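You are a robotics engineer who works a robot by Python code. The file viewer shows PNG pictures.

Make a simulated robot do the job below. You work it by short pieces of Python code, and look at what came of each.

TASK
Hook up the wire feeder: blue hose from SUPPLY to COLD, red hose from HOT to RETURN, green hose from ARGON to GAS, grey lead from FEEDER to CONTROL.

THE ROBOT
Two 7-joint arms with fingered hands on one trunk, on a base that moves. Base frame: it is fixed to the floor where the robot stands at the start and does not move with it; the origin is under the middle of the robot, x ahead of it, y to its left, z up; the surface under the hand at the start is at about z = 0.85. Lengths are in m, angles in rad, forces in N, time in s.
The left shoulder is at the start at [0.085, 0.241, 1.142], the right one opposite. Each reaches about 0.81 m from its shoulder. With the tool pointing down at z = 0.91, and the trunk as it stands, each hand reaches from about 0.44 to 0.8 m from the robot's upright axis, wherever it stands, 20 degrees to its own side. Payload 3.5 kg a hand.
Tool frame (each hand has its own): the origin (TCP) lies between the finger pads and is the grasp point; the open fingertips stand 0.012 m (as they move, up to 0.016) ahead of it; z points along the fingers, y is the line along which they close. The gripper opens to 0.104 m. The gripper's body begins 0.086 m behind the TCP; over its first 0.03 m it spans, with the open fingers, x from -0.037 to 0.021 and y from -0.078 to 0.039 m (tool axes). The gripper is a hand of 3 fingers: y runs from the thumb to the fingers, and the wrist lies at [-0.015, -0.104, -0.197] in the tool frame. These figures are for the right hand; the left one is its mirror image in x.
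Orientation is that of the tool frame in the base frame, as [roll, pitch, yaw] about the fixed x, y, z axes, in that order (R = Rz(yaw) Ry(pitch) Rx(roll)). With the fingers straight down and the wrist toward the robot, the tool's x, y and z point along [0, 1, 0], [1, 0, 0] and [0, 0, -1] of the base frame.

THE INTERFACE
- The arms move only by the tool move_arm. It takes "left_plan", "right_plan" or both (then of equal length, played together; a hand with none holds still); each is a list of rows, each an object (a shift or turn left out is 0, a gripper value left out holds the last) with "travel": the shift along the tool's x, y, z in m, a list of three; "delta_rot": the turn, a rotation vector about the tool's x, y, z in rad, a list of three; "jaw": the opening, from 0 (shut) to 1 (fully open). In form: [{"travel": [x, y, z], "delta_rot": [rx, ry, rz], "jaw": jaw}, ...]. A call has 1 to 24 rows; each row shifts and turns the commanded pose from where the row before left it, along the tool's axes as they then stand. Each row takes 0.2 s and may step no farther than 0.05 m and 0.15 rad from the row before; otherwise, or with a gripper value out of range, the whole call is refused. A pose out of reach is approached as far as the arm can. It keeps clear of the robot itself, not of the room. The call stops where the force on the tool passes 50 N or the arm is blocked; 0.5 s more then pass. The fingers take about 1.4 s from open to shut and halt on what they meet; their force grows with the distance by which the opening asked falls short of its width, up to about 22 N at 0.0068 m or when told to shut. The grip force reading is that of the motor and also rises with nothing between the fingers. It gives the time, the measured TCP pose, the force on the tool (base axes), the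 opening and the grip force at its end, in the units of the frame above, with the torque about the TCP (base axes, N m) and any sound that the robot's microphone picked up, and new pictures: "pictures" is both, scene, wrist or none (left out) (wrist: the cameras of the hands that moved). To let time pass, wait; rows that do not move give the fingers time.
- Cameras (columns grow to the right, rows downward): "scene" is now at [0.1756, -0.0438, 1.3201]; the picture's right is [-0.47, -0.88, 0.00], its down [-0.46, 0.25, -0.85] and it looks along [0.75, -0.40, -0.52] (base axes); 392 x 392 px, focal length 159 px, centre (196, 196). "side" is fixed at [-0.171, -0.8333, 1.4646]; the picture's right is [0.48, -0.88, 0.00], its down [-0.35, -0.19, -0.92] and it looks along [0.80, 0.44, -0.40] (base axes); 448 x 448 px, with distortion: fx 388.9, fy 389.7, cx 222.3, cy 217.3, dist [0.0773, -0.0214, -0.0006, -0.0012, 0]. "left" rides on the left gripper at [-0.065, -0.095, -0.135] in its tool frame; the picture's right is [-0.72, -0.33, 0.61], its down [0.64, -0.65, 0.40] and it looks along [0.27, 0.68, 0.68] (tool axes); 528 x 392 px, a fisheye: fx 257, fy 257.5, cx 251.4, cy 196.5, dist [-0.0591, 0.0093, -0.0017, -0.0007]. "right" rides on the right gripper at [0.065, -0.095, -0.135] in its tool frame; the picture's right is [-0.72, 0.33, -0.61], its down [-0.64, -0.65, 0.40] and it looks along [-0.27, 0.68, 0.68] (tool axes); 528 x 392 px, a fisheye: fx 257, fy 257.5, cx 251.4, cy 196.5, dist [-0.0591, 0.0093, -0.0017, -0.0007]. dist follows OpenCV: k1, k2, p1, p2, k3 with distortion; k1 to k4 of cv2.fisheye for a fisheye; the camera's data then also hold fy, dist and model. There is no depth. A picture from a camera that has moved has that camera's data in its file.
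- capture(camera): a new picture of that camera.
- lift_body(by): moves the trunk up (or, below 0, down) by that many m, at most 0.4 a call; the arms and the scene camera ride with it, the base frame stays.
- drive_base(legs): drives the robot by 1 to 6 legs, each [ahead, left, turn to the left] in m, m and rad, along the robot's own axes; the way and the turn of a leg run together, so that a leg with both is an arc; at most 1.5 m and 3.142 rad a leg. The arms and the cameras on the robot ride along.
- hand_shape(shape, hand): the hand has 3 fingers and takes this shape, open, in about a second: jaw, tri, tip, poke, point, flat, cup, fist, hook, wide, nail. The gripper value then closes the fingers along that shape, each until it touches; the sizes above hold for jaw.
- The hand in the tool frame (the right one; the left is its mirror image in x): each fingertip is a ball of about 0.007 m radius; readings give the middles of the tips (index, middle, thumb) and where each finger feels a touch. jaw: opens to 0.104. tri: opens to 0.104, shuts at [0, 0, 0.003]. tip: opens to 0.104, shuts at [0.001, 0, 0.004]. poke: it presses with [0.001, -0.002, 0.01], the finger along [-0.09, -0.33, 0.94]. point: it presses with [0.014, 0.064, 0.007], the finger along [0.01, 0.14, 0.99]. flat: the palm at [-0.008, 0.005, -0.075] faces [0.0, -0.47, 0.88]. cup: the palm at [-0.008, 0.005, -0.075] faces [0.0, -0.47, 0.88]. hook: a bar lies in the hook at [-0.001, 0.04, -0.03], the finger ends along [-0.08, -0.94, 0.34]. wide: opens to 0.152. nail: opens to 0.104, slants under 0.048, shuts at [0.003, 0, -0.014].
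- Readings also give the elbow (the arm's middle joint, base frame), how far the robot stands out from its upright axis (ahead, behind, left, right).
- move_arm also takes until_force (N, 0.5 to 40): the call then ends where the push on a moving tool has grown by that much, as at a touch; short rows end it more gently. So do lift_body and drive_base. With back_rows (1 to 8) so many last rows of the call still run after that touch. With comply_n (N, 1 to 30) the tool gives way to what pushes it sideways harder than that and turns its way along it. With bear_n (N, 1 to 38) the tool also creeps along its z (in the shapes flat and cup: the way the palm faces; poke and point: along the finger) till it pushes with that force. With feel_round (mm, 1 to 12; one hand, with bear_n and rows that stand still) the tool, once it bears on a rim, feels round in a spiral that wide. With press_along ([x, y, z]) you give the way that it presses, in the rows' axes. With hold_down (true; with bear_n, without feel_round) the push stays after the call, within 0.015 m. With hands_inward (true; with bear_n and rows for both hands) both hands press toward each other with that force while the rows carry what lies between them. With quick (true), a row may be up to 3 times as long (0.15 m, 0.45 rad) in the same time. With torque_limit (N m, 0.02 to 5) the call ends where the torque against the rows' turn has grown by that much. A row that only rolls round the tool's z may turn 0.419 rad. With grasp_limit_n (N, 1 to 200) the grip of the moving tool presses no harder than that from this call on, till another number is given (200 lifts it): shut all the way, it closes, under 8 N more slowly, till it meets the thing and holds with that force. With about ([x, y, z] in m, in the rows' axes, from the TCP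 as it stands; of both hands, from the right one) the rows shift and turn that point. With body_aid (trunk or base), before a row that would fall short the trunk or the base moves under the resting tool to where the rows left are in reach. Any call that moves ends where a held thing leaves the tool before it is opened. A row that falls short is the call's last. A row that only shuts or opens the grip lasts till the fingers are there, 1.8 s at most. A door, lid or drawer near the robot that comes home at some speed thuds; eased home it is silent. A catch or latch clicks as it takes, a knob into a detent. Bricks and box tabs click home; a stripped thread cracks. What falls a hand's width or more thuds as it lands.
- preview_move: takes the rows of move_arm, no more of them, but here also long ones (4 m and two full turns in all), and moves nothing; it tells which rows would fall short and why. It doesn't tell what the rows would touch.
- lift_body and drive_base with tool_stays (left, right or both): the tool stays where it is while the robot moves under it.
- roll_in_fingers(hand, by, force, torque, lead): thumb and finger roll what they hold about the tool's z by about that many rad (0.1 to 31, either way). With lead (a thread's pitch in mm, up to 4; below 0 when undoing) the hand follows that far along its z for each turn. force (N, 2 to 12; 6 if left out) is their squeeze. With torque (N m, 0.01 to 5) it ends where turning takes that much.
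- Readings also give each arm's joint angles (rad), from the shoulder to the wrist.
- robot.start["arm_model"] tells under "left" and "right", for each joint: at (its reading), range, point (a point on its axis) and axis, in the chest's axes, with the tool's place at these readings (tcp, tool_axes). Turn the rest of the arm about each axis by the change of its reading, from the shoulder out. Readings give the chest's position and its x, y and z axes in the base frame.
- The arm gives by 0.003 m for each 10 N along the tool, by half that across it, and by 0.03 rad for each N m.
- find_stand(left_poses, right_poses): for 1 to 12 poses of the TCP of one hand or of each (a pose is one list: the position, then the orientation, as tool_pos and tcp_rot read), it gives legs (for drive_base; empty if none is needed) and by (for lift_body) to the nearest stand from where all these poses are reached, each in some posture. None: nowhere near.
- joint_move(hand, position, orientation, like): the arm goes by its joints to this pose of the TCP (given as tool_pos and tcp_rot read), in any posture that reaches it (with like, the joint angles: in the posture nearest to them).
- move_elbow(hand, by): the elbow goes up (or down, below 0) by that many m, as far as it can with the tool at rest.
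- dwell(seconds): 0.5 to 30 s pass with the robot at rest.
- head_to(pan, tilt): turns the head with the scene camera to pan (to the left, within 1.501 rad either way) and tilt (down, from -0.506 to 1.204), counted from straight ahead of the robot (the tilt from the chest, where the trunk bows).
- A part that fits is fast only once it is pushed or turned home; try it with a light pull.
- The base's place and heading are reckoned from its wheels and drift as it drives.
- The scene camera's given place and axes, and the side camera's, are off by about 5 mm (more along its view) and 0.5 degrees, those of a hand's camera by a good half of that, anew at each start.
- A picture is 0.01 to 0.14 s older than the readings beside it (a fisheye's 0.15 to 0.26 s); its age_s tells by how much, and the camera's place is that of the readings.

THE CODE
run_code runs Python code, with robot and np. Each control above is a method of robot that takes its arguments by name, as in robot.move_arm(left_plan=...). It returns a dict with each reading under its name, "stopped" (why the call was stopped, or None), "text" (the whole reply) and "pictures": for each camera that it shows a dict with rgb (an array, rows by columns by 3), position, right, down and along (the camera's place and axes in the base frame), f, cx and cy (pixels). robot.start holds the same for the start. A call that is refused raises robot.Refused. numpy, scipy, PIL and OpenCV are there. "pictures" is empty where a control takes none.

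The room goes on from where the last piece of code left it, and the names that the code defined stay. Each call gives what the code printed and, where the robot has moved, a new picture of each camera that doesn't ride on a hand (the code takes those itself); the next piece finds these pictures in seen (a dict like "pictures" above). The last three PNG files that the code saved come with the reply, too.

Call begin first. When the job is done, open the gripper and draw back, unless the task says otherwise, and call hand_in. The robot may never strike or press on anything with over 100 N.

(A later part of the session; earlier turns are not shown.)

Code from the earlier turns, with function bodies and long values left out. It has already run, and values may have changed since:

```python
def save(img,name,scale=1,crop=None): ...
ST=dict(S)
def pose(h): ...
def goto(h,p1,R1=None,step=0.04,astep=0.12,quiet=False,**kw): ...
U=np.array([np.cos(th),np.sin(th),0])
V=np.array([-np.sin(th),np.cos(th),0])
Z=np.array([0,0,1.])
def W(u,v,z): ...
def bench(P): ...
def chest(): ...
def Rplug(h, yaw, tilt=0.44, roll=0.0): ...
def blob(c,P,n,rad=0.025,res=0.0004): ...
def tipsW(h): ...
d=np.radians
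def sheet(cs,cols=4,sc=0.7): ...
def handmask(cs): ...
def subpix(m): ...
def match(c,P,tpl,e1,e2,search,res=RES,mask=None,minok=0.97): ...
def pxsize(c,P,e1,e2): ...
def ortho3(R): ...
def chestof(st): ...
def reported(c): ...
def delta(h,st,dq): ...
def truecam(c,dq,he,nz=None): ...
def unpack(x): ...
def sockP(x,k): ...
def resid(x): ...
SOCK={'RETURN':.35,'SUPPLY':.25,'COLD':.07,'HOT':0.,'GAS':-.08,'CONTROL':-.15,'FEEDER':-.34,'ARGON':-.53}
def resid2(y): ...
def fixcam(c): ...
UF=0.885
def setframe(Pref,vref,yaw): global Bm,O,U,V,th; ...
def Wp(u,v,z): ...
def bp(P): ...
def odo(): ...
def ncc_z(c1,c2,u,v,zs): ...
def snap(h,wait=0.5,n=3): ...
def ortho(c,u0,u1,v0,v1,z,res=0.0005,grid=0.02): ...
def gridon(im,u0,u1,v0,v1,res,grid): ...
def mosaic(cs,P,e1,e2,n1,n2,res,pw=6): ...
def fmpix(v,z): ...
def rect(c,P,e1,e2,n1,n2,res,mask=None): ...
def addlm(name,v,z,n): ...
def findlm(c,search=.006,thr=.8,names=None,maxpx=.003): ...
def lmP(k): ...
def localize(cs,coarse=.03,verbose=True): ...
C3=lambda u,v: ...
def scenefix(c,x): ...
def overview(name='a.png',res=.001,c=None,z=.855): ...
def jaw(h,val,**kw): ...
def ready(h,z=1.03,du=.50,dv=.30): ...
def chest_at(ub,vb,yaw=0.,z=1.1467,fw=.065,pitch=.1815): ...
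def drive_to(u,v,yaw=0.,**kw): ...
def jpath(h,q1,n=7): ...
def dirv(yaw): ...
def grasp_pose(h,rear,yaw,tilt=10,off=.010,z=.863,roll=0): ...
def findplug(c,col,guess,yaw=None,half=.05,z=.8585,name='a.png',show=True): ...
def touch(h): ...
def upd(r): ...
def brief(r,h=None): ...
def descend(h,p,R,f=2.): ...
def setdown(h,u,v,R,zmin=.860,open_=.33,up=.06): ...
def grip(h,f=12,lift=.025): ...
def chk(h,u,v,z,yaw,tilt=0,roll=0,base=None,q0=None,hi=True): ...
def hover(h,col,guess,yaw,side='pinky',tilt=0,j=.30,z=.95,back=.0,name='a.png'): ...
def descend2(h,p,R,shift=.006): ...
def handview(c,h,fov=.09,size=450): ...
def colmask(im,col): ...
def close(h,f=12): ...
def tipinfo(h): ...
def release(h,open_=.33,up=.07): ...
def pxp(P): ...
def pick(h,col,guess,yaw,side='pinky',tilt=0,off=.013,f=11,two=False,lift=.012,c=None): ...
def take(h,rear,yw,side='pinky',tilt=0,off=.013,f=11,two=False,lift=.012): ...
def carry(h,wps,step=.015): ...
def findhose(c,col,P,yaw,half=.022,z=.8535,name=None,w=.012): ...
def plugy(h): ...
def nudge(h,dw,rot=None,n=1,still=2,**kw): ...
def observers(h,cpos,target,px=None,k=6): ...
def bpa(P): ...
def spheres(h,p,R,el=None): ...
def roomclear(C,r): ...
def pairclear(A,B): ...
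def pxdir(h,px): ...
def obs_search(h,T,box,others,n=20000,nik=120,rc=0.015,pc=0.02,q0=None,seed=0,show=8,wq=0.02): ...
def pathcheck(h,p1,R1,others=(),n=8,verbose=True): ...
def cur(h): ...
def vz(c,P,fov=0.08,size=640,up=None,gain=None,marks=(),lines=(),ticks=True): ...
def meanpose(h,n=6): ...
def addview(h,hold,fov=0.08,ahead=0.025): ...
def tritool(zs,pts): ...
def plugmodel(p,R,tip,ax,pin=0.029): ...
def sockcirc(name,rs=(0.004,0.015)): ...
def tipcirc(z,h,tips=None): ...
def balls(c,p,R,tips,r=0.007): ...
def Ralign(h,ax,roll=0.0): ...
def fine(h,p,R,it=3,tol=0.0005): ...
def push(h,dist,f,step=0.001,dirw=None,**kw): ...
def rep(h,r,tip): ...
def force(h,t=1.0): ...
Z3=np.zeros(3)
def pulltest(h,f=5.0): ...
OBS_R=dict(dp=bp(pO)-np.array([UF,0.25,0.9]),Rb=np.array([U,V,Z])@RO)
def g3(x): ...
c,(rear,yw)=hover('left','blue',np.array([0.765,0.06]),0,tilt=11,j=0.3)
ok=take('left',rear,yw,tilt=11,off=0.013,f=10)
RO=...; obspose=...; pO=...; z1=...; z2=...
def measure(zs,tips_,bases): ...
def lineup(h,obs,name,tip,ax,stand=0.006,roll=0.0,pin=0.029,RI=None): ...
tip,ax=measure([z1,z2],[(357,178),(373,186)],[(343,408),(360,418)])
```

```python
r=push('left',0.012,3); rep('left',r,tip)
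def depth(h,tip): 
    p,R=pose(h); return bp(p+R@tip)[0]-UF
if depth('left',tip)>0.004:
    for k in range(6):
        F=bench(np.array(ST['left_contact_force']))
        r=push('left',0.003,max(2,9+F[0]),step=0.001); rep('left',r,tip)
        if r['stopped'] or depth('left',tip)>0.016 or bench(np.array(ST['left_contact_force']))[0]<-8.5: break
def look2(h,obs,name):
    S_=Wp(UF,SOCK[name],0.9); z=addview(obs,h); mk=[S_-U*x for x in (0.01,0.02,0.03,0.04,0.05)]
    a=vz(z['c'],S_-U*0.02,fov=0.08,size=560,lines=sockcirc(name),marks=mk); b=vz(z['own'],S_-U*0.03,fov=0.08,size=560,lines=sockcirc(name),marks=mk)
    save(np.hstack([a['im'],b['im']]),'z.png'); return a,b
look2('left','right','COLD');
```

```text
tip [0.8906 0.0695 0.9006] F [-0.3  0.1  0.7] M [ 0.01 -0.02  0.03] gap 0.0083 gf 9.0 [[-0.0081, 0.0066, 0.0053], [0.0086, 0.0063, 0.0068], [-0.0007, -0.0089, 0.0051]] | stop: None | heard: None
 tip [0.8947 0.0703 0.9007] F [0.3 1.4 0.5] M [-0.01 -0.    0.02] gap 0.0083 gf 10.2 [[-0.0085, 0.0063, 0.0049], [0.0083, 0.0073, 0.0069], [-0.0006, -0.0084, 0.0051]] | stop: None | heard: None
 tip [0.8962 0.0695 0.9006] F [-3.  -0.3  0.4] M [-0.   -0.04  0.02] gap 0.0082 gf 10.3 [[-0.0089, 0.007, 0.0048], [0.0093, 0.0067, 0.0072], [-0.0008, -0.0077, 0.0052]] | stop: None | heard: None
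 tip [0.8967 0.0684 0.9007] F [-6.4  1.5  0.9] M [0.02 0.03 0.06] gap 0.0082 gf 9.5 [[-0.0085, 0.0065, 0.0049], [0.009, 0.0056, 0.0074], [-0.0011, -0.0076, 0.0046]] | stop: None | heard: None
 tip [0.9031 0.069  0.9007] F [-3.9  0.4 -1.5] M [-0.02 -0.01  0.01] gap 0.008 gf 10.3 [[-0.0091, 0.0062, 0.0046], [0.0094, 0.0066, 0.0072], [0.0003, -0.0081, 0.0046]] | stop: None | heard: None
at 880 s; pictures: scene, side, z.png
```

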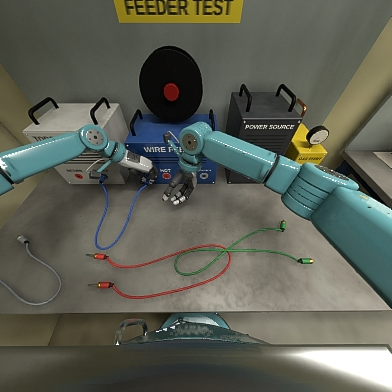

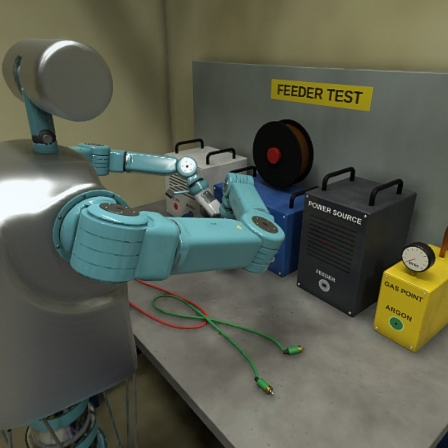

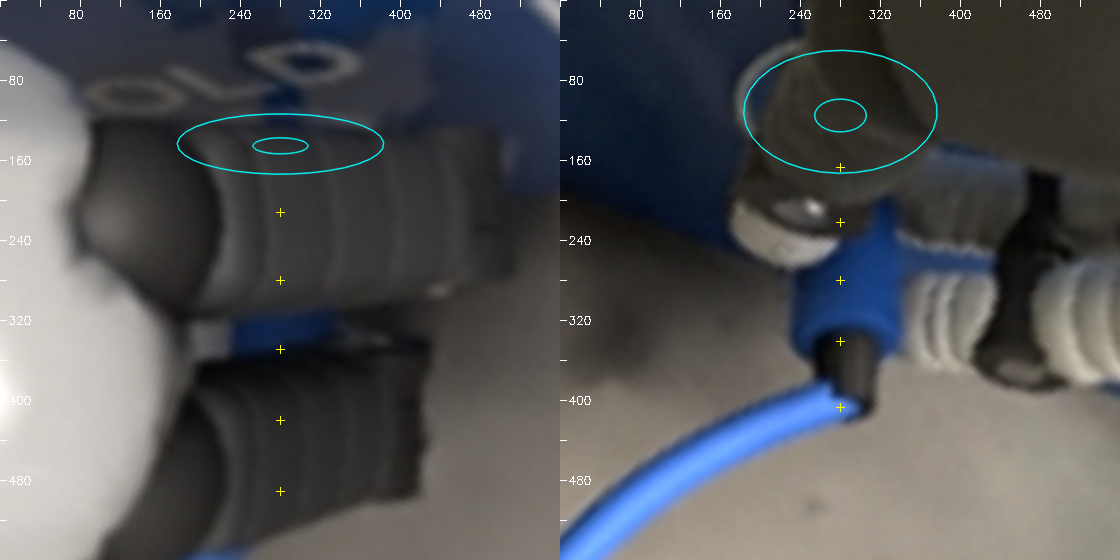

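```python
def unload(h,lim=2.0):
    for k in range(10):
        F=bench(np.array(ST[h+'_contact_force']))
        if F[0]>-lim: break
        nudge(h,-U*0.0012)
def regrasp(h,name,rear,lean=14.5,off=0.011,z=0.901,dv=0.002,roll=0.0,j=0.28):
    unload(h); jaw(h,j)
    s=-1 if h=='left' else 1
    R=Rplug(h,0,d(lean),d(roll)); p=Wp(UF-rear+off,SOCK[name],0.9)+R@np.array([0,dv,0])+R[:,2]*(0.9-z)
    goto(h,p,R,step=0.003,astep=0.04,quiet=True)
    for k in range(2):
        if np.linalg.norm(pose(h)[0]-p)>0.0012: goto(h,p,R,step=0.003,quiet=True)
    print('regrasp at',bp(pose(h)[0]).round(4),'want',bp(p).round(4))
    close(h,22)
def home(h,fmax=24,n=14,step=0.0025,umax=0.8725):
    snap_=False; p0=bp(pose(h)[0])
    for k in range(n):
        F=bench(np.array(ST[h+'_contact_force']))
        dv=np.clip(F[1]*0.00015,-0.0005,0.0005)*(abs(F[1])>1.5); dz=np.clip(F[2]*0.00015,-0.0005,0.0005)*(abs(F[2])>1.5)
        r=push(h,step,max(3,min(20,fmax+F[0])),step=0.0008,dirw=U+(V*dv+Z*dz)/step); rep(h,r,Z3)
        if r.get('heard'): snap_=True; break
        if r['stopped'] or bench(np.array(ST[h+'_contact_force']))[0]<-(fmax-2) or bp(pose(h)[0])[0]>umax: break
    return snap_
regrasp('left','COLD',0.041)
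s=home('left'); print('snap',s)
look2('left','right','COLD');
```

```text
regrasp at [0.8539 0.0676 0.9006] want [0.8547 0.068  0.901 ]
left uvz [0.8542 0.0684 0.9012] F [0.  0.4 0.2] M [-0.03 -0.01  0.01] gap 0.0094 gf 21.6 q [ 1.4   0.7  -1.47  1.3   1.88 -0.92 -1.27] el [0.58 0.31 1.14] [[-0.0081, 0.0055, 0.0024], [0.0085, 0.0065, 0.0022], [-0.0003, -0.01, 0.0011]]
 tip [0.8547 0.0684 0.9008] F [-1.9  0.1  0.4] M [-0.01  0.05  0.02] gap 0.0092 gf 21.9 [[-0.0088, 0.005, 0.0026], [0.0084, 0.006, 0.003], [0.0002, -0.0103, 0.0019]] | stop: None | heard: None
 tip [0.8558 0.0676 0.9006] F [-6.9  1.7  0.3] M [0.01 0.02 0.  ] gap 0.0092 gf 22.1 [[-0.0095, 0.0055, 0.0027], [0.0081, 0.0054, 0.0025], [-0.0013, -0.0099, 0.002]] | stop: None | heard: None
 tip [0.8575 0.0687 0.9017] F [-10.    0.9   0.3] M [ 0.01  0.03 -0.04] gap 0.0092 gf 22.3 [[-0.0095, 0.0051, 0.0028], [0.0081, 0.007, 0.004], [-0.0007, -0.01, 0.0018]] | stop: None | heard: None
 tip [0.8579 0.0671 0.9022] F [-12.8   1.8   0.3] M [0.05 0.01 0.  ] gap 0.0092 gf 21.9 [[-0.0085, 0.004, 0.003], [0.0081, 0.0047, 0.0023], [-0.0025, -0.0101, 0.0031]] | stop: None | heard: None
 tip [0.8616 0.0671 0.9008] F [-9.7 -0.5 -0.3] M [ 0.    0.02 -0.01] gap 0.0092 gf 21.6 [[-0.0096, 0.0053, 0.0028], [0.0076, 0.0057, 0.0026], [-0.0009, -0.0106, 0.0025]] | stop: None | heard: None
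 tip [0.8636 0.0693 0.902 ] F [-10.3   0.2  -0.2] M [-0.03 -0.   -0.01] gap 0.009 gf 21.8 [[-0.0093, 0.0047, 0.0028], [0.0094, 0.0058, 0.0041], [-0.0017, -0.0105, 0.0023]] | stop: None | heard: None
 tip [0.867  0.0681 0.9018] F [-9.9 -0.2 -0.8] M [-0.02  0.01  0.01] gap 0.009 gf 21.5 [[-0.0091, 0.0049, 0.0029], [0.0089, 0.0062, 0.0038], [-0.001, -0.0101, 0.0017]] | stop: None | heard: None
 tip [0.8677 0.0676 0.9003] F [-12.1  -0.3  -0.5] M [-0.01 -0.01 -0.02] gap 0.0083 gf 22.4 [[-0.0089, 0.0053, 0.0033], [0.009, 0.0061, 0.0038], [-0.0005, -0.0104, 0.0032]] | stop: None | heard: snap
snap True
at 896 s; pictures: scene, side, z.png
```

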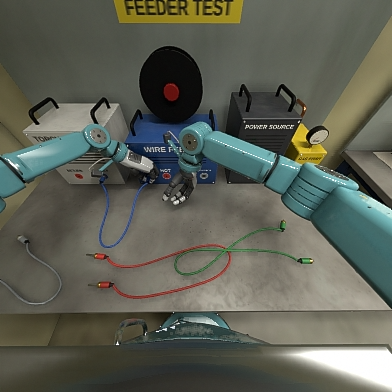

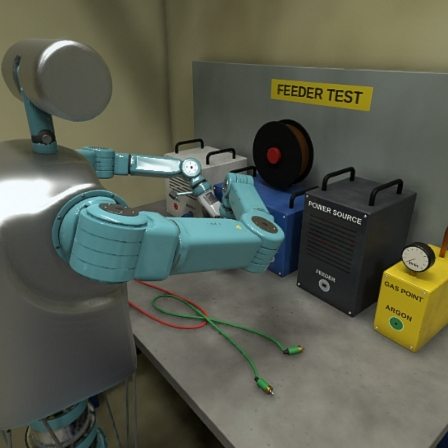

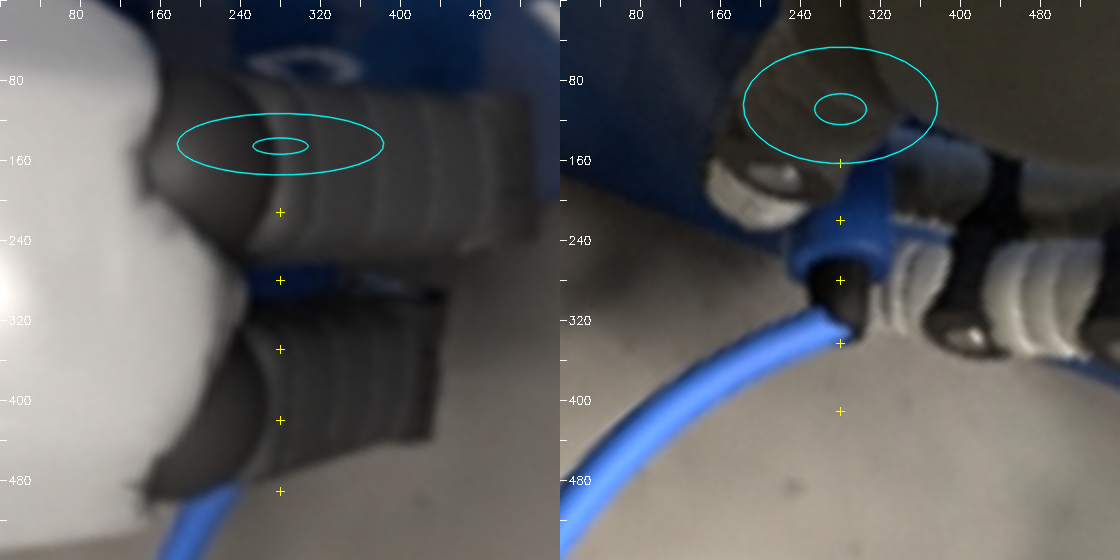

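```python
def finish(h,obs,name,side=None):
    pulltest(h,3.5); jaw(h,0.3); s=1 if h=='left' else -1
    p,R=pose(h)
    goto(h,p+W(-0.010,0,0.03),R,step=0.008,quiet=True)
    goto(h,p+W(-0.08,0.02*s,0.09),R,step=0.02)
    S_=Wp(UF,SOCK[name],0.9); c=snap(obs); mk=[S_-U*x for x in (0.01,0.02,0.03,0.04)]
    save(vz(c,S_-U*0.02,fov=0.07,size=480,lines=sockcirc(name),marks=mk)['im'],'z.png')
finish('left','right','COLD')
goto('right',pO+W(-0.04,-0.03,0.09),RO)
ready('left'); 
pr=Wp(0.70,-0.35,1.06); Rr=Rplug('right',d(-10),d(10),0)
if pathcheck('right',pr,Rr,[cur('left')],verbose=False)>0.03: goto('right',pr,Rr)
overview('b.png');
```

```text
pull [-0.0002 -0.0001 -0.0001] [-10.5   0.6  -0.2] None
  pull [-0.0005  0.0001  0.    ] [-8.4 -0.1  0. ] None
  pull [0.0006 0.0013 0.0011] [-5.3  0.5  0. ] None
  pull [0.0001 0.0009 0.0007] [-4.8  0.4  0. ] None
  pull [-0.0002  0.0011  0.0009] [-3.2 -1.5 -1.6] None
  pull [-0.0013  0.0008  0.0019] [-1.7 -1.9 -1.4] None
  pull [-0.0019  0.0009  0.0016] [ 2.4 -0.9 -0.1] None
  pull [-0.0014  0.0009  0.0016] [3.3 0.  0.2] None
  pull [-0.0016  0.0009  0.0017] [ 4.  -2.   0.1] None
 held at [ 4.4 -1.8  0.2] [-0.0015  0.0008  0.0018]
 relaxed [ 1.6 -0.8 -0.6]
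left uvz [0.7854 0.0903 0.9902] F [-0.6  0.3  0.8] M [-0.03  0.02  0.04] gap 0.0312 gf 0.1 q [ 1.53  0.98 -1.43  1.74  1.84 -0.99 -1.  ] el [0.53 0.36 1.18] 
right uvz [ 0.7122 -0.0605  1.0167] F [ 0.  -0.3 -0.2] M [ 0.02 -0.02  0.  ] gap 0.0301 gf 0.0 q [ 1.43  0.22 -1.17  1.54  1.48 -1.71  2.23] el [ 0.63 -0.39  1.14] 
left uvz [0.7726 0.1891 1.0326] F [-0.1  0.5 -0.7] M [ 0.    0.02 -0.02] gap 0.0312 gf 0.0 q [ 1.64  1.23 -1.45  2.1   1.13 -1.12  0.36] el [0.47 0.41 1.21] 
right uvz [ 0.697  -0.3483  1.0601] F [-0.4 -0.3  0.7] M [ 0.05  0.02 -0.01] gap 0.0301 gf 0.0 q [ 1.26  1.21 -0.88  2.09  1.79 -1.25 -0.63] el [ 0.46 -0.62  1.17]
at 918 s; pictures: scene, side, z.png, b.png
```

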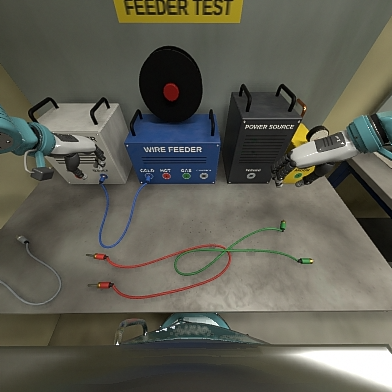

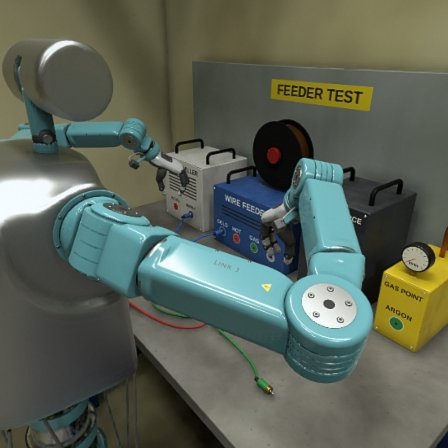

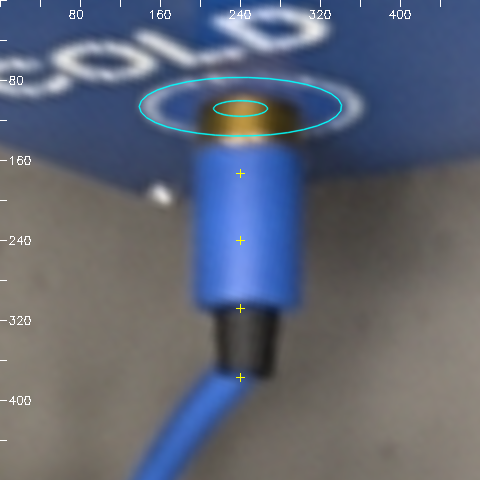

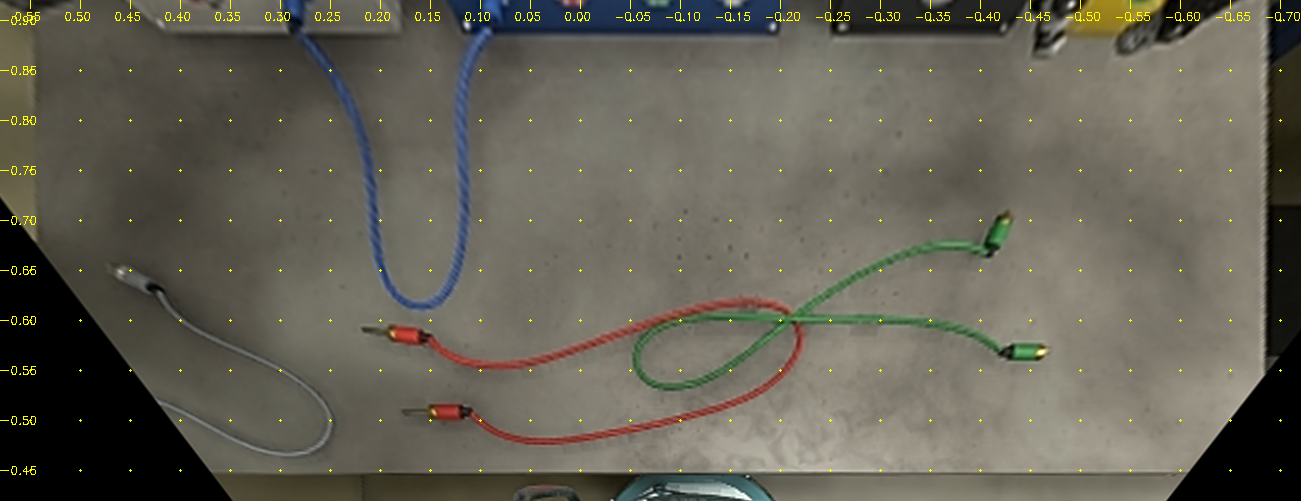

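```python
for base in [(0.12,-0.15),(0.12,-0.05),(0.16,-0.18),(0.2,-0.18),(0.275,-0.18)]:
    chk('left',0.587,0.173,0.864,80,11,0,base=base)
    chk('left',0.62,0.05,0.885,20,11,0,base=base)
import dis
print([ (i.opname,i.argval) for i in dis.get_instructions(descend2) if i.opname not in ('RESUME','PUSH_NULL','POP_TOP')][:70])
```

```text
left (0.587, 0.173, 0.864, 80) base (0.12, -0.15) q [ 0.27  0.82 -0.53  1.86  0.36 -1.05  0.45] err 0.000 0.000 marg 0.66 el [0.23 0.3  1.08]
left (0.62, 0.05, 0.885, 20) base (0.12, -0.15) q [ 0.64  0.71 -0.76  1.59  1.17 -0.98 -0.81] err 0.000 0.000 marg 0.93 el [0.32 0.27 1.09]
left (0.587, 0.173, 0.864, 80) base (0.12, -0.05) q [ 0.39  0.63 -0.73  1.89  0.16 -1.24  0.6 ] err 0.000 0.000 marg 0.62 el [0.27 0.35 1.05]
left (0.62, 0.05, 0.885, 20) base (0.12, -0.05) q [ 0.72  0.52 -0.91  1.59  0.96 -0.99 -0.56] err 0.000 0.000 marg 0.92 el [0.35 0.32 1.08]
left (0.587, 0.173, 0.864, 80) base (0.16, -0.18) q [ 0.05  0.91 -0.38  1.96  0.38 -0.99  0.44] err 0.000 0.000 marg 0.55 el [0.23 0.29 1.09]
left (0.62, 0.05, 0.885, 20) base (0.16, -0.18) q [ 0.51  0.85 -0.72  1.74  1.21 -0.94 -0.8 ] err 0.000 0.000 marg 0.77 el [0.32 0.28 1.11]
left (0.587, 0.173, 0.864, 80) base (0.2, -0.18) q [-0.17  0.87 -0.2   2.09  0.33 -1.    0.4 ] err 0.000 0.000 marg 0.43 el [0.23 0.29 1.09]
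left (0.62, 0.05, 0.885, 20) base (0.2, -0.18) q [ 0.42  0.96 -0.74  1.9   1.17 -0.86 -0.7 ] err 0.000 0.000 marg 0.61 el [0.33 0.3  1.12]
left (0.587, 0.173, 0.864, 80) base (0.275, -0.18) q [-0.52  0.59  0.13  2.27  0.3  -1.01  0.11] err 0.000 0.000 marg 0.24 el [0.21 0.23 1.07]
left (0.62, 0.05, 0.885, 20) base (0.275, -0.18) q [ 0.28  1.17 -0.8   2.15  1.02 -0.7  -0.48] err 0.000 0.000 marg 0.36 el [0.37 0.33 1.16]
[('LOAD_GLOBAL', 'goto'), ('LOAD_FAST_LOAD_FAST', ('h', 'p')), ('LOAD_GLOBAL', 'Z'), ('LOAD_CONST', 0.035), ('BINARY_OP', 5), ('BINARY_OP', 0), ('LOAD_FAST', 'R'), ('LOAD_CONST', True), ('LOAD_CONST', ('quiet',)), ('CALL_KW', 4), ('LOAD_GLOBAL', 'goto'), ('LOAD_FAST_LOAD_FAST', ('h', 'p')), ('LOAD_GLOBAL', 'Z'), ('LOAD_CONST', 0.0075), ('BINARY_OP', 5), ('BINARY_OP', 0), ('LOAD_FAST', 'R'), ('LOAD_CONST', 0.01), ('LOAD_CONST', True), ('LOAD_CONST', ('step', 'quiet')), ('CALL_KW', 5), ('LOAD_GLOBAL', 'goto'), ('LOAD_FAST_LOAD_FAST', ('h', 'p')), ('LOAD_GLOBAL', 'Z'), ('LOAD_CONST', 0.006), ('BINARY_OP', 5), ('BINARY_OP', 0), ('LOAD_FAST', 'R'), ('LOAD_CONST', None), ('LOAD_CONST', None), ('BUILD_SLICE', 2), ('LOAD_CONST', 1), ('BUILD_TUPLE', 2), ('BINARY_SUBSCR', None), ('LOAD_FAST', 'shift'), ('BINARY_OP', 5), ('BINARY_OP', 10), ('LOAD_FAST', 'R'), ('LOAD_CONST', 0.003), ('LOAD_CONST', True), ('LOAD_CONST', ('step', 'quiet')), ('CALL_KW', 5), ('LOAD_GLOBAL', 'upd'), ('LOAD_GLOBAL', 'robot'), ('LOAD_ATTR', 'dwell'), ('LOAD_CONST', 0.5), ('LOAD_CONST', ('seconds',)), ('CALL_KW', 1), ('CALL', 1), ('LOAD_GLOBAL', 'goto'), ('LOAD_FAST_LOAD_FAST', ('h', 'p')), ('LOAD_GLOBAL', 'Z'), ('LOAD_CONST', 0.004), ('BINARY_OP', 5), ('BINARY_OP', 10), ('LOAD_FAST', 'R'), ('LOAD_CONST', None), ('LOAD_CONST', None), ('BUILD_SLICE', 2), ('LOAD_CONST', 1), ('BUILD_TUPLE', 2),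 ('BINARY_SUBSCR', None), ('LOAD_FAST', 'shift'), ('BINARY_OP', 5), ('BINARY_OP', 10), ('LOAD_FAST', 'R'), ('LOAD_CONST', 0.0015), ('LOAD_CONST', 2), ('LOAD_CONST', ('step', 'until_force')), ('CALL_KW', 5)]
at 918 s; pictures: none, as the robot has not moved
```

```python
drive_to(0.19,-0.18)
cl=snap('left'); cr=snap('right'); localize([cl,cr])
c,(rear,yw)=hover('left','red',np.array([0.585,0.16]),80,tilt=10,j=0.26)
save(c['rgb'],'l.png',2)
```

```text
left uvz [0.6916 0.1182 1.0335] F [-0.1 -0.3 -0.4] M [-0.01 -0.04  0.03] gap 0.0312 gf 0.1 q [ 1.64  1.23 -1.45  2.11  1.13 -1.12  0.36] el [0.38 0.34 1.2 ] 
right uvz [ 0.6169 -0.4171  1.0603] F [ 0.5  0.2 -0.3] M [ 0.03 -0.02 -0.01] gap 0.0301 gf 0.1 q [ 1.26  1.2  -0.88  2.09  1.78 -1.25 -0.62] el [ 0.37 -0.69  1.17] 
base [ 0.1879 -0.1778 -0.0011]
loc n 11 shift [0.0019 0.001 ] dyaw -0.0027 med px 0.15 sd [0.0003 0.0003 0.0015]
loc n 22 shift [ 0.     -0.0001] dyaw -0.0001 med px 0.14 sd [0.0002 0.0002 0.0012]
left uvz [0.5882 0.1801 0.9529] F [0.7 1.  0.6] M [ 0.04  0.01 -0.02] gap 0.0312 gf 0.2 q [ 1.42  1.58 -1.54  2.4   0.79 -1.02  0.81] el [0.28 0.36 1.2 ] 
red rear [0.5796 0.1602] yaw 83.4 score 1.31
at 922 s; pictures: scene, side, a.png, l.png
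```

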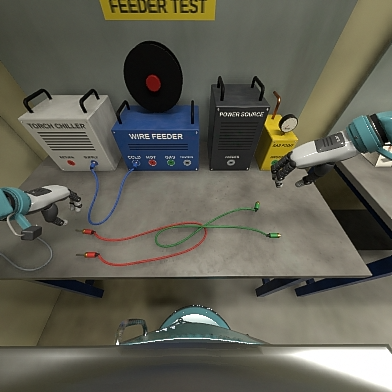

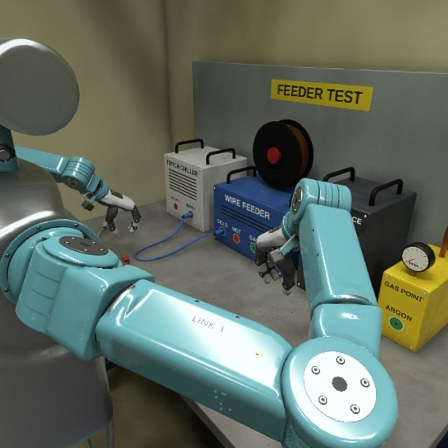

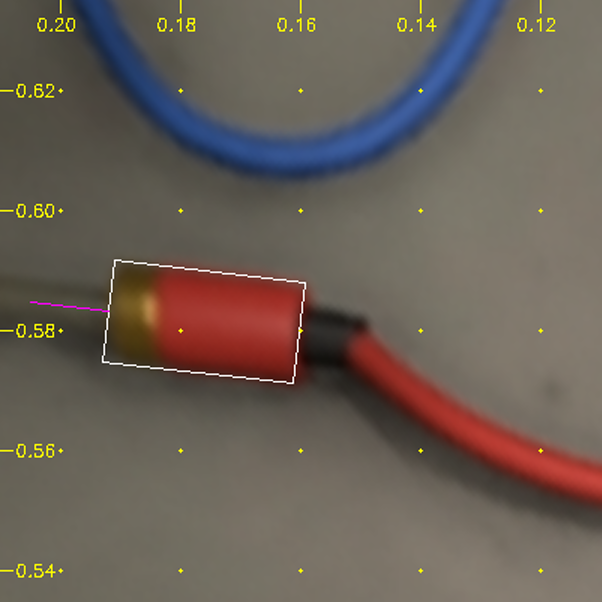

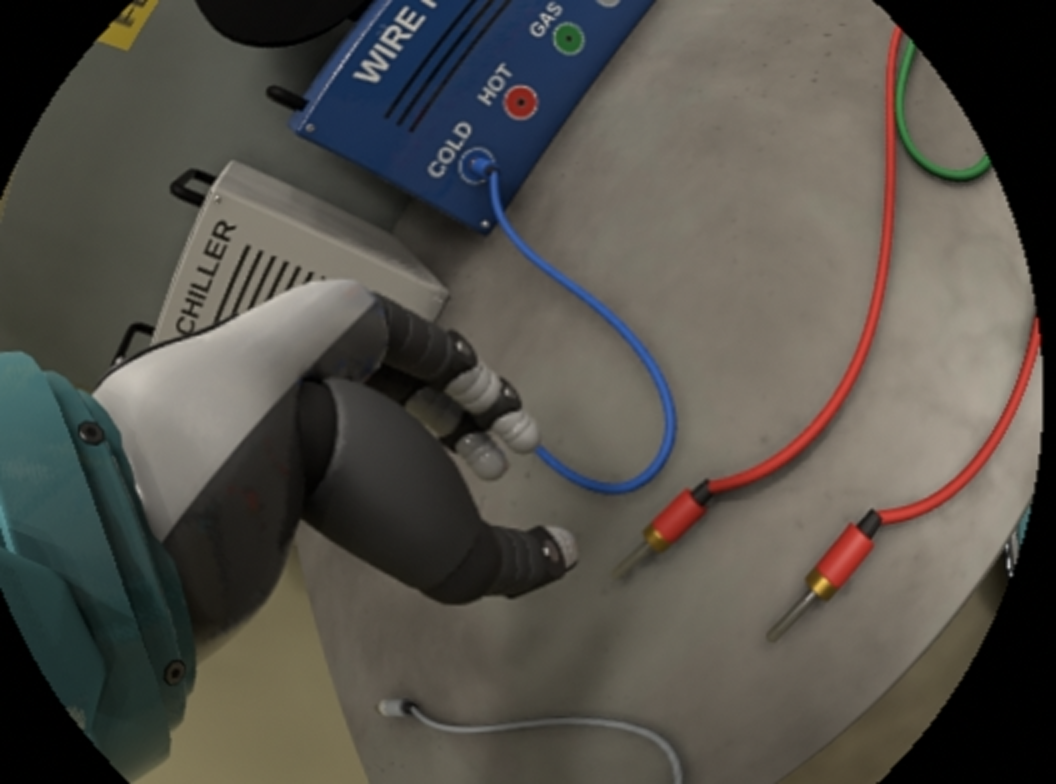

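```python
Rg=Rplug('left',d(yw),d(10),0)
P=Wp(rear[0],rear[1],0.863)+dirv(yw)*0.012+dirv(yw+90)*0.002
descend('left',P,Rg)
p,R=pose('left'); print(bp(p),bp(P))
cl=snap('left'); findplug(cl,'red',rear,yw,name='a.png'); save(cl['rgb'],'l.png',2)
```

```text
left uvz [0.5786 0.1719 0.8644] F [-0.8 -0.6  0.4] M [ 0.01 -0.03  0.01] gap 0.0317 gf 0.0 q [ 1.2   1.46 -1.67  2.32  0.37 -0.96  1.14] el [0.31 0.36 1.17] [[-0.0135, 0.0235, 0.012], None, None]
STOPPED stopped in row 8 (left hand): the force on the tool changed by as much as was asked; the commanded pose now li
[0.5786 0.1719 0.8644] [0.579  0.1724 0.863 ]
red rear [0.5812 0.163 ] yaw 77.2 score 1.02
at 928 s; pictures: scene, side, a.png, l.png
```

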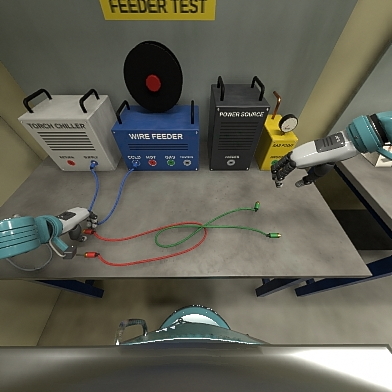

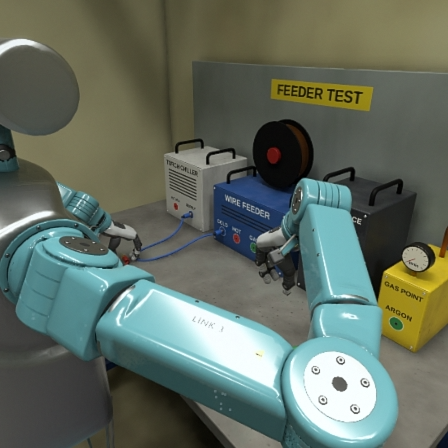

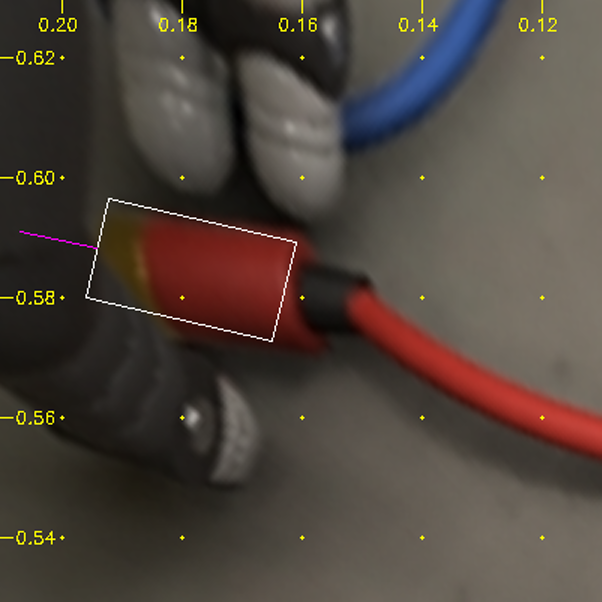

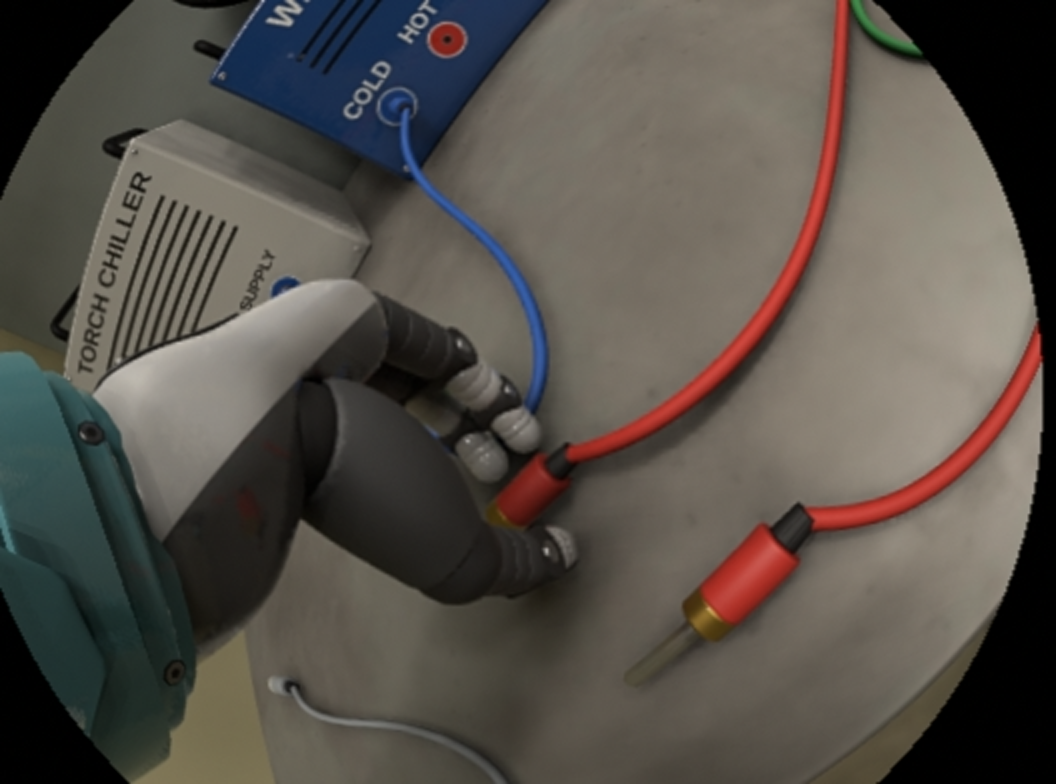

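```python
nudge('left',-dirv(yw+90)*0.002)
close('left',10)
p,R=pose('left'); goto('left',p+Z*0.012,R,step=0.004); tipinfo('left')
if ST['left_grip_force']>5 and ST['left_finger_gap']>0.006:
    carry('left',[(0.585,0.12,0.885,65,10),(0.62,0.04,0.89,35,10),(0.68,0.0,0.895,10,11)])
cl=snap('left'); save(cl['rgb'],'l.png',2); overview('b.png');
```

```text
left uvz [0.5815 0.172  0.8643] F [-0.2  0.2  1.1] M [0.03 0.02 0.  ] gap 0.0102 gf 10.2 q [ 1.2   1.46 -1.67  2.32  0.38 -0.96  1.14] el [0.31 0.36 1.18] [[-0.0084, 0.0062, 0.0033], [0.0083, 0.0059, 0.0055], [-0.0012, -0.0088, 0.0049]]
left uvz [0.5803 0.1721 0.877 ] F [-0.1  0.1  0.6] M [ 0.04 -0.01  0.02] gap 0.0101 gf 9.6 q [ 1.22  1.48 -1.65  2.34  0.42 -0.98  1.11] el [0.3  0.36 1.18] [[-0.009, 0.0071, 0.0043], [0.0085, 0.006, 0.0064], [-0.0008, -0.0084, 0.0055]]
  tips [[-0.0089, 0.0129, 0.0051], [0.0088, 0.0102, 0.0043], [-0.0008, -0.0138, 0.0034]]
left uvz [0.5857 0.1183 0.885 ] F [ 0.1 -0.2  0.2] M [-0.03 -0.   -0.01] gap 0.0106 gf 9.7 q [ 1.25  1.41 -1.63  2.35  0.55 -0.88  0.82] el [0.32 0.35 1.17] [[-0.0094, 0.0067, 0.0036], [0.0076, 0.0052, 0.0053], [-0.0008, -0.0087, 0.0043]]
left uvz [0.6208 0.0408 0.8891] F [ 0.4  1.  -0.2] M [ 0.01  0.01 -0.04] gap 0.0106 gf 10.0 q [ 1.39  1.19 -1.69  2.18  0.95 -0.69  0.19] el [0.38 0.33 1.16] [[-0.0091, 0.0079, 0.0051], [0.0081, 0.0052, 0.0052], [-0.0009, -0.0092, 0.0051]]
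left uvz [ 0.6807 -0.0008  0.8926] F [-0.5  0.4 -0.5] M [ 0.02 -0.01  0.  ] gap 0.0105 gf 9.8 q [ 1.51  0.94 -1.72  1.8   1.66 -0.68 -0.72] el [0.45 0.29 1.17] [[-0.0099, 0.0084, 0.004], [0.0077, 0.0041, 0.0051], [-0.0009, -0.0084, 0.0037]]
at 938 s; pictures: scene, side, l.png, b.png
```

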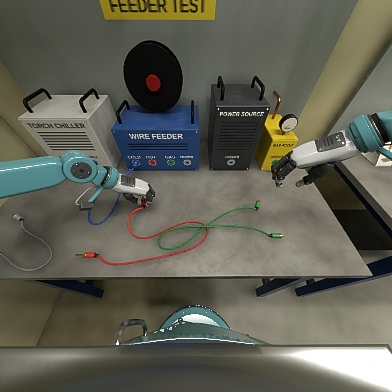

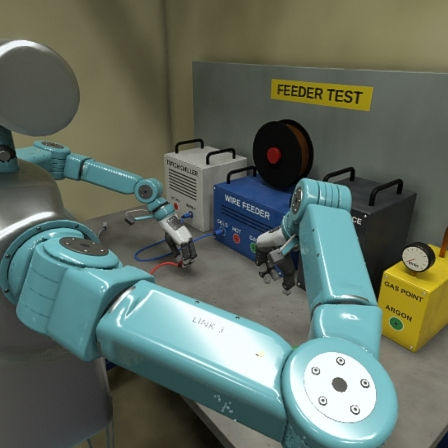

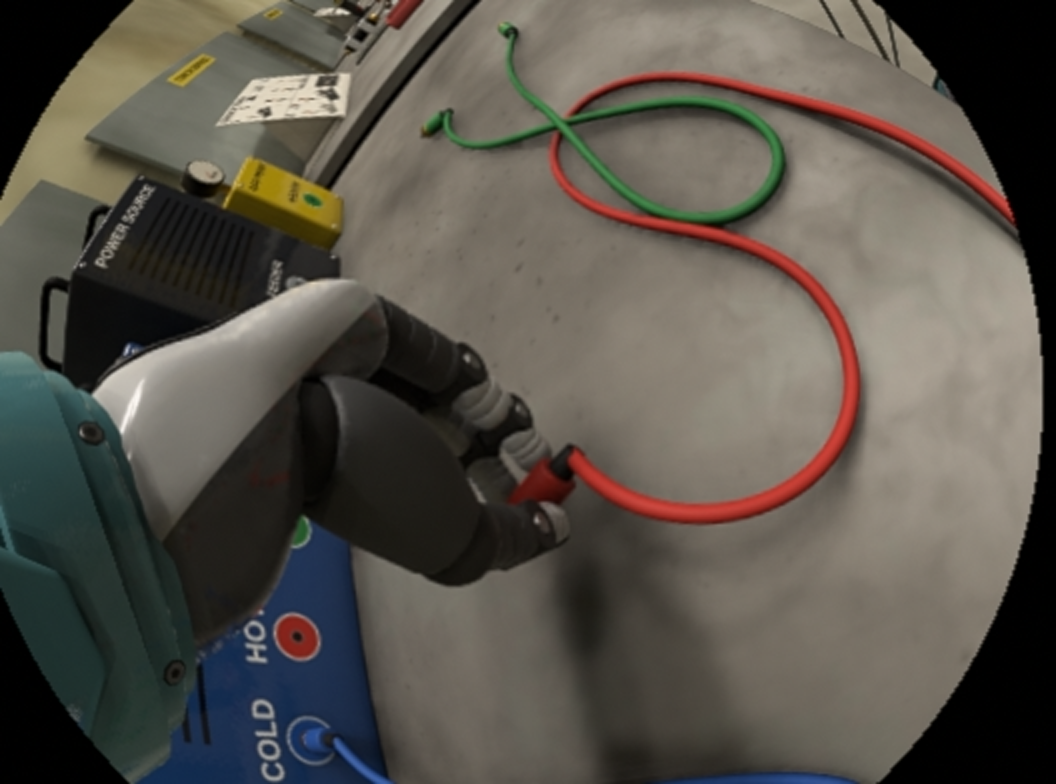

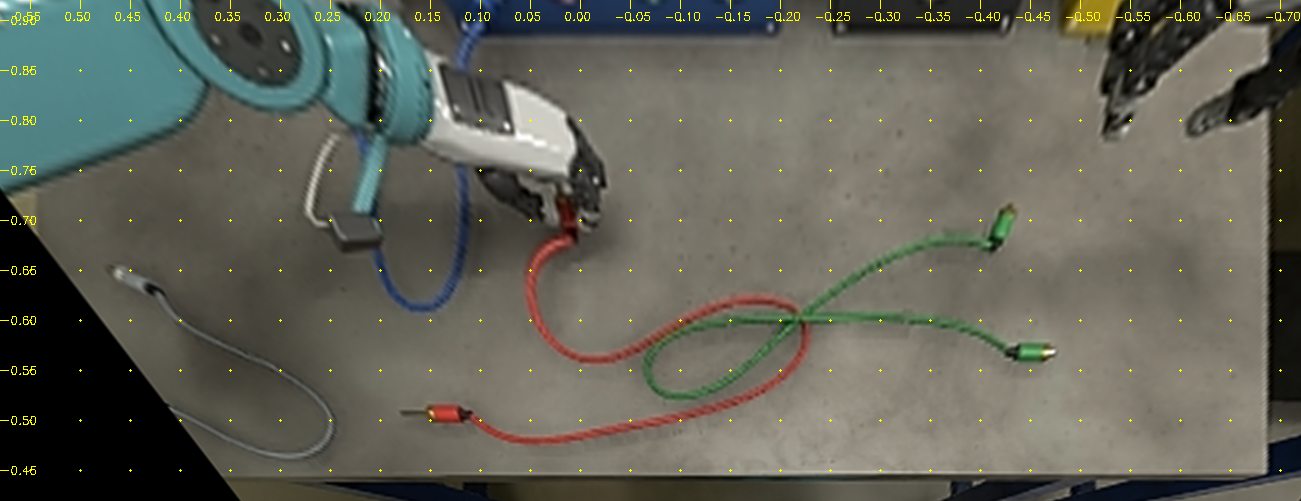

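```python
def twoviews(h,obs,name,pO,RO,roll2=-32,lean=12,u=0.785,dvv=-0.005):
    s=1 if h=='left' else -1
    carry(h,[(u,SOCK[name]+s*dvv,0.90,0,lean)])
    pre=pO+W(-0.03,-0.03*s,0.08)
    w=pathcheck(obs,pre,RO,[cur(h)],verbose=False); print('path',w)
    assert w>0.02
    goto(obs,pre,RO); goto(obs,pO,RO,step=0.02)
    cr=snap('right'); cl=snap('left'); localize([cl,cr])
    z1=addview(obs,h)
    p,R=pose(h); R2=Rplug(h,0,d(lean),d(roll2*s))
    w=pathcheck(h,p+W(0.0,0.0,0.035),R2,[cur(obs)],n=3,verbose=False); assert w>0.012
    goto(h,p+W(0.0,0.0,0.035),R2,step=0.01,astep=0.06)
    z2=addview(obs,h)
    save(np.hstack([z1['im'],z2['im']]),'z.png'); return z1,z2
drive_to(0.275,-0.18)
pO,RO=obspose('HOT')
z1,z2=twoviews('left','right','HOT',pO,RO)
```

```text
left uvz [ 0.7688 -0.0016  0.8949] F [-1.2 -0.   0.1] M [ 0.   -0.01  0.01] gap 0.0105 gf 10.1 q [ 1.51  0.94 -1.72  1.8   1.66 -0.68 -0.72] el [0.54 0.29 1.17] [[-0.0101, 0.0074, 0.0037], [0.0073, 0.0052, 0.0047], [-0.0017, -0.0095, 0.0049]]
right uvz [ 0.7026 -0.4212  1.0609] F [ 0.  -0.1 -0.6] M [ 0.02 -0.   -0.04] gap 0.0301 gf 0.1 q [ 1.26  1.2  -0.88  2.09  1.79 -1.26 -0.62] el [ 0.46 -0.69  1.17] 
base [ 0.2782 -0.1808 -0.0003]
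left uvz [ 0.7849 -0.0049  0.8993] F [-0.4  0.2  0.6] M [ 0.02  0.01 -0.02] gap 0.0105 gf 10.1 q [ 1.48  0.88 -1.64  1.67  1.84 -0.78 -1.04] el [0.56 0.28 1.16] [[-0.0103, 0.0071, 0.0041], [0.0072, 0.0043, 0.0051], [-0.0015, -0.0093, 0.004]]
path 0.06488053434706828
right uvz [ 0.7189 -0.1292  1.006 ] F [-0.5 -0.2 -0.7] M [-0.05 -0.03  0.  ] gap 0.0301 gf 0.1 q [ 1.43  0.21 -1.21  1.51  1.48 -1.69  2.22] el [ 0.63 -0.46  1.14] 
right uvz [ 0.753  -0.0999  0.9228] F [-0.8  0.   0.3] M [ 0.02 -0.   -0.01] gap 0.0301 gf 0.0 q [ 1.34  0.08 -1.28  1.22  1.36 -1.54  2.04] el [ 0.63 -0.42  1.11] 
loc n 4 shift [-0.0013 -0.0006] dyaw 0.0038 med px 0.08 sd [0.0002 0.0002 0.0024]
loc n 10 shift [0.     0.0002] dyaw -0.0014 med px 0.15 sd [0.0001 0.0001 0.002 ]
left uvz [ 0.7885 -0.0051  0.9333] F [-0.4  0.  -0.1] M [ 0.05  0.02 -0.01] gap 0.0113 gf 10.6 q [ 1.11  0.97 -1.25  1.5   2.54 -0.86 -1.73] el [0.51 0.3  1.11] [[-0.009, 0.0058, 0.0044], [0.0087, 0.0043, 0.0045], [0.0004, -0.0102, 0.0037]]
at 953 s; pictures: scene, side, z.png
```

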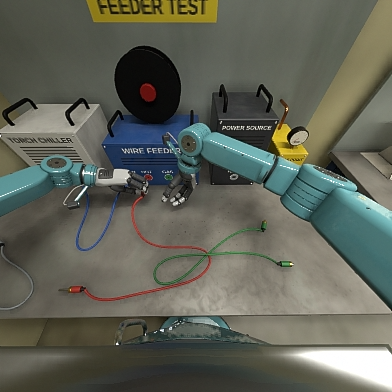

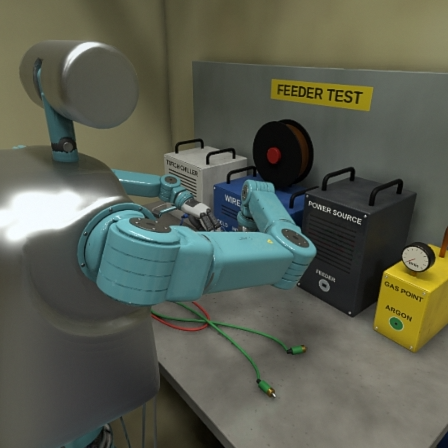

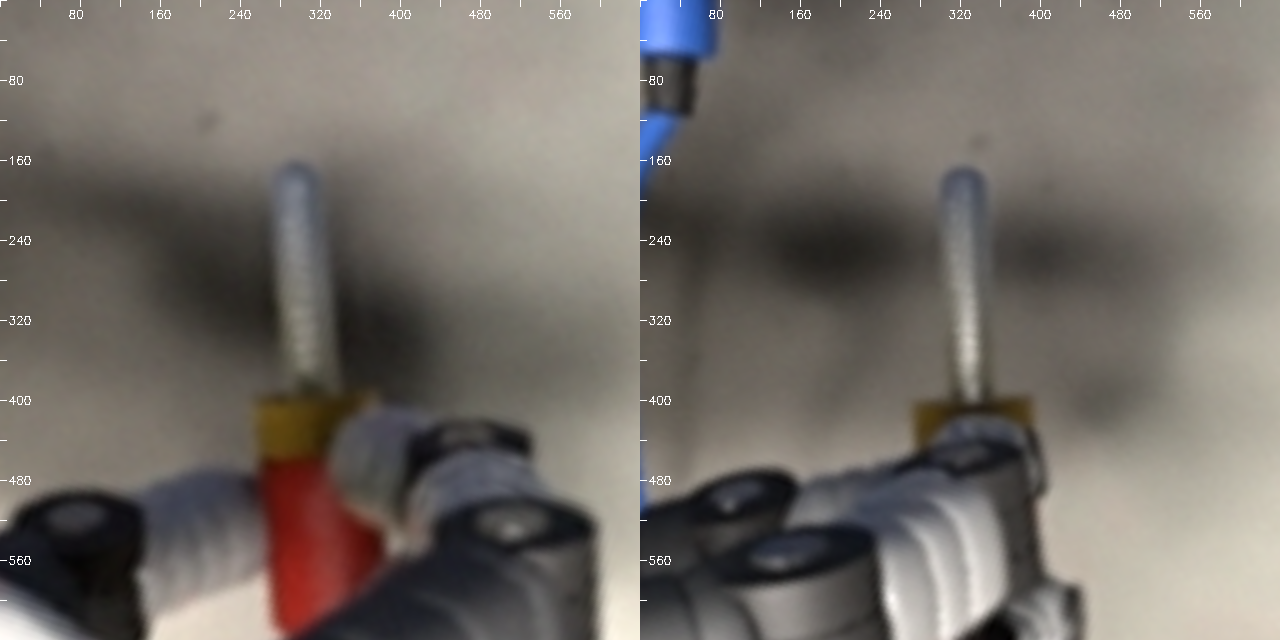

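```python
tip,ax=measure([z1,z2],[(297,160),(322,166)],[(314,394),(333,402)])
S_,RI,a=lineup('left','right','HOT',tip,ax)
```

```text
tip [ 0.0438 -0.0046  0.0146] [np.float64(0.39), np.float64(0.39)] base [ 0.0144 -0.0024  0.0088] [np.float64(0.55), np.float64(0.55)] len 0.0300 yaw/pitch [-4.1 11.1]
left uvz [ 0.8314 -0.0016  0.906 ] F [-1.   0.5 -0.4] M [ 0.03 -0.03 -0.03] gap 0.0113 gf 9.7 q [ 1.45  0.75 -1.54  1.37  1.97 -0.96 -1.29] el [0.58 0.24 1.15] [[-0.0085, 0.0058, 0.0034], [0.0086, 0.0046, 0.0052], [-0.0002, -0.01, 0.0048]]
tip now [ 0.8777 -0.0001  0.8987] [ 1.    -0.001 -0.001]
at 957 s; pictures: scene, side, z.png
```

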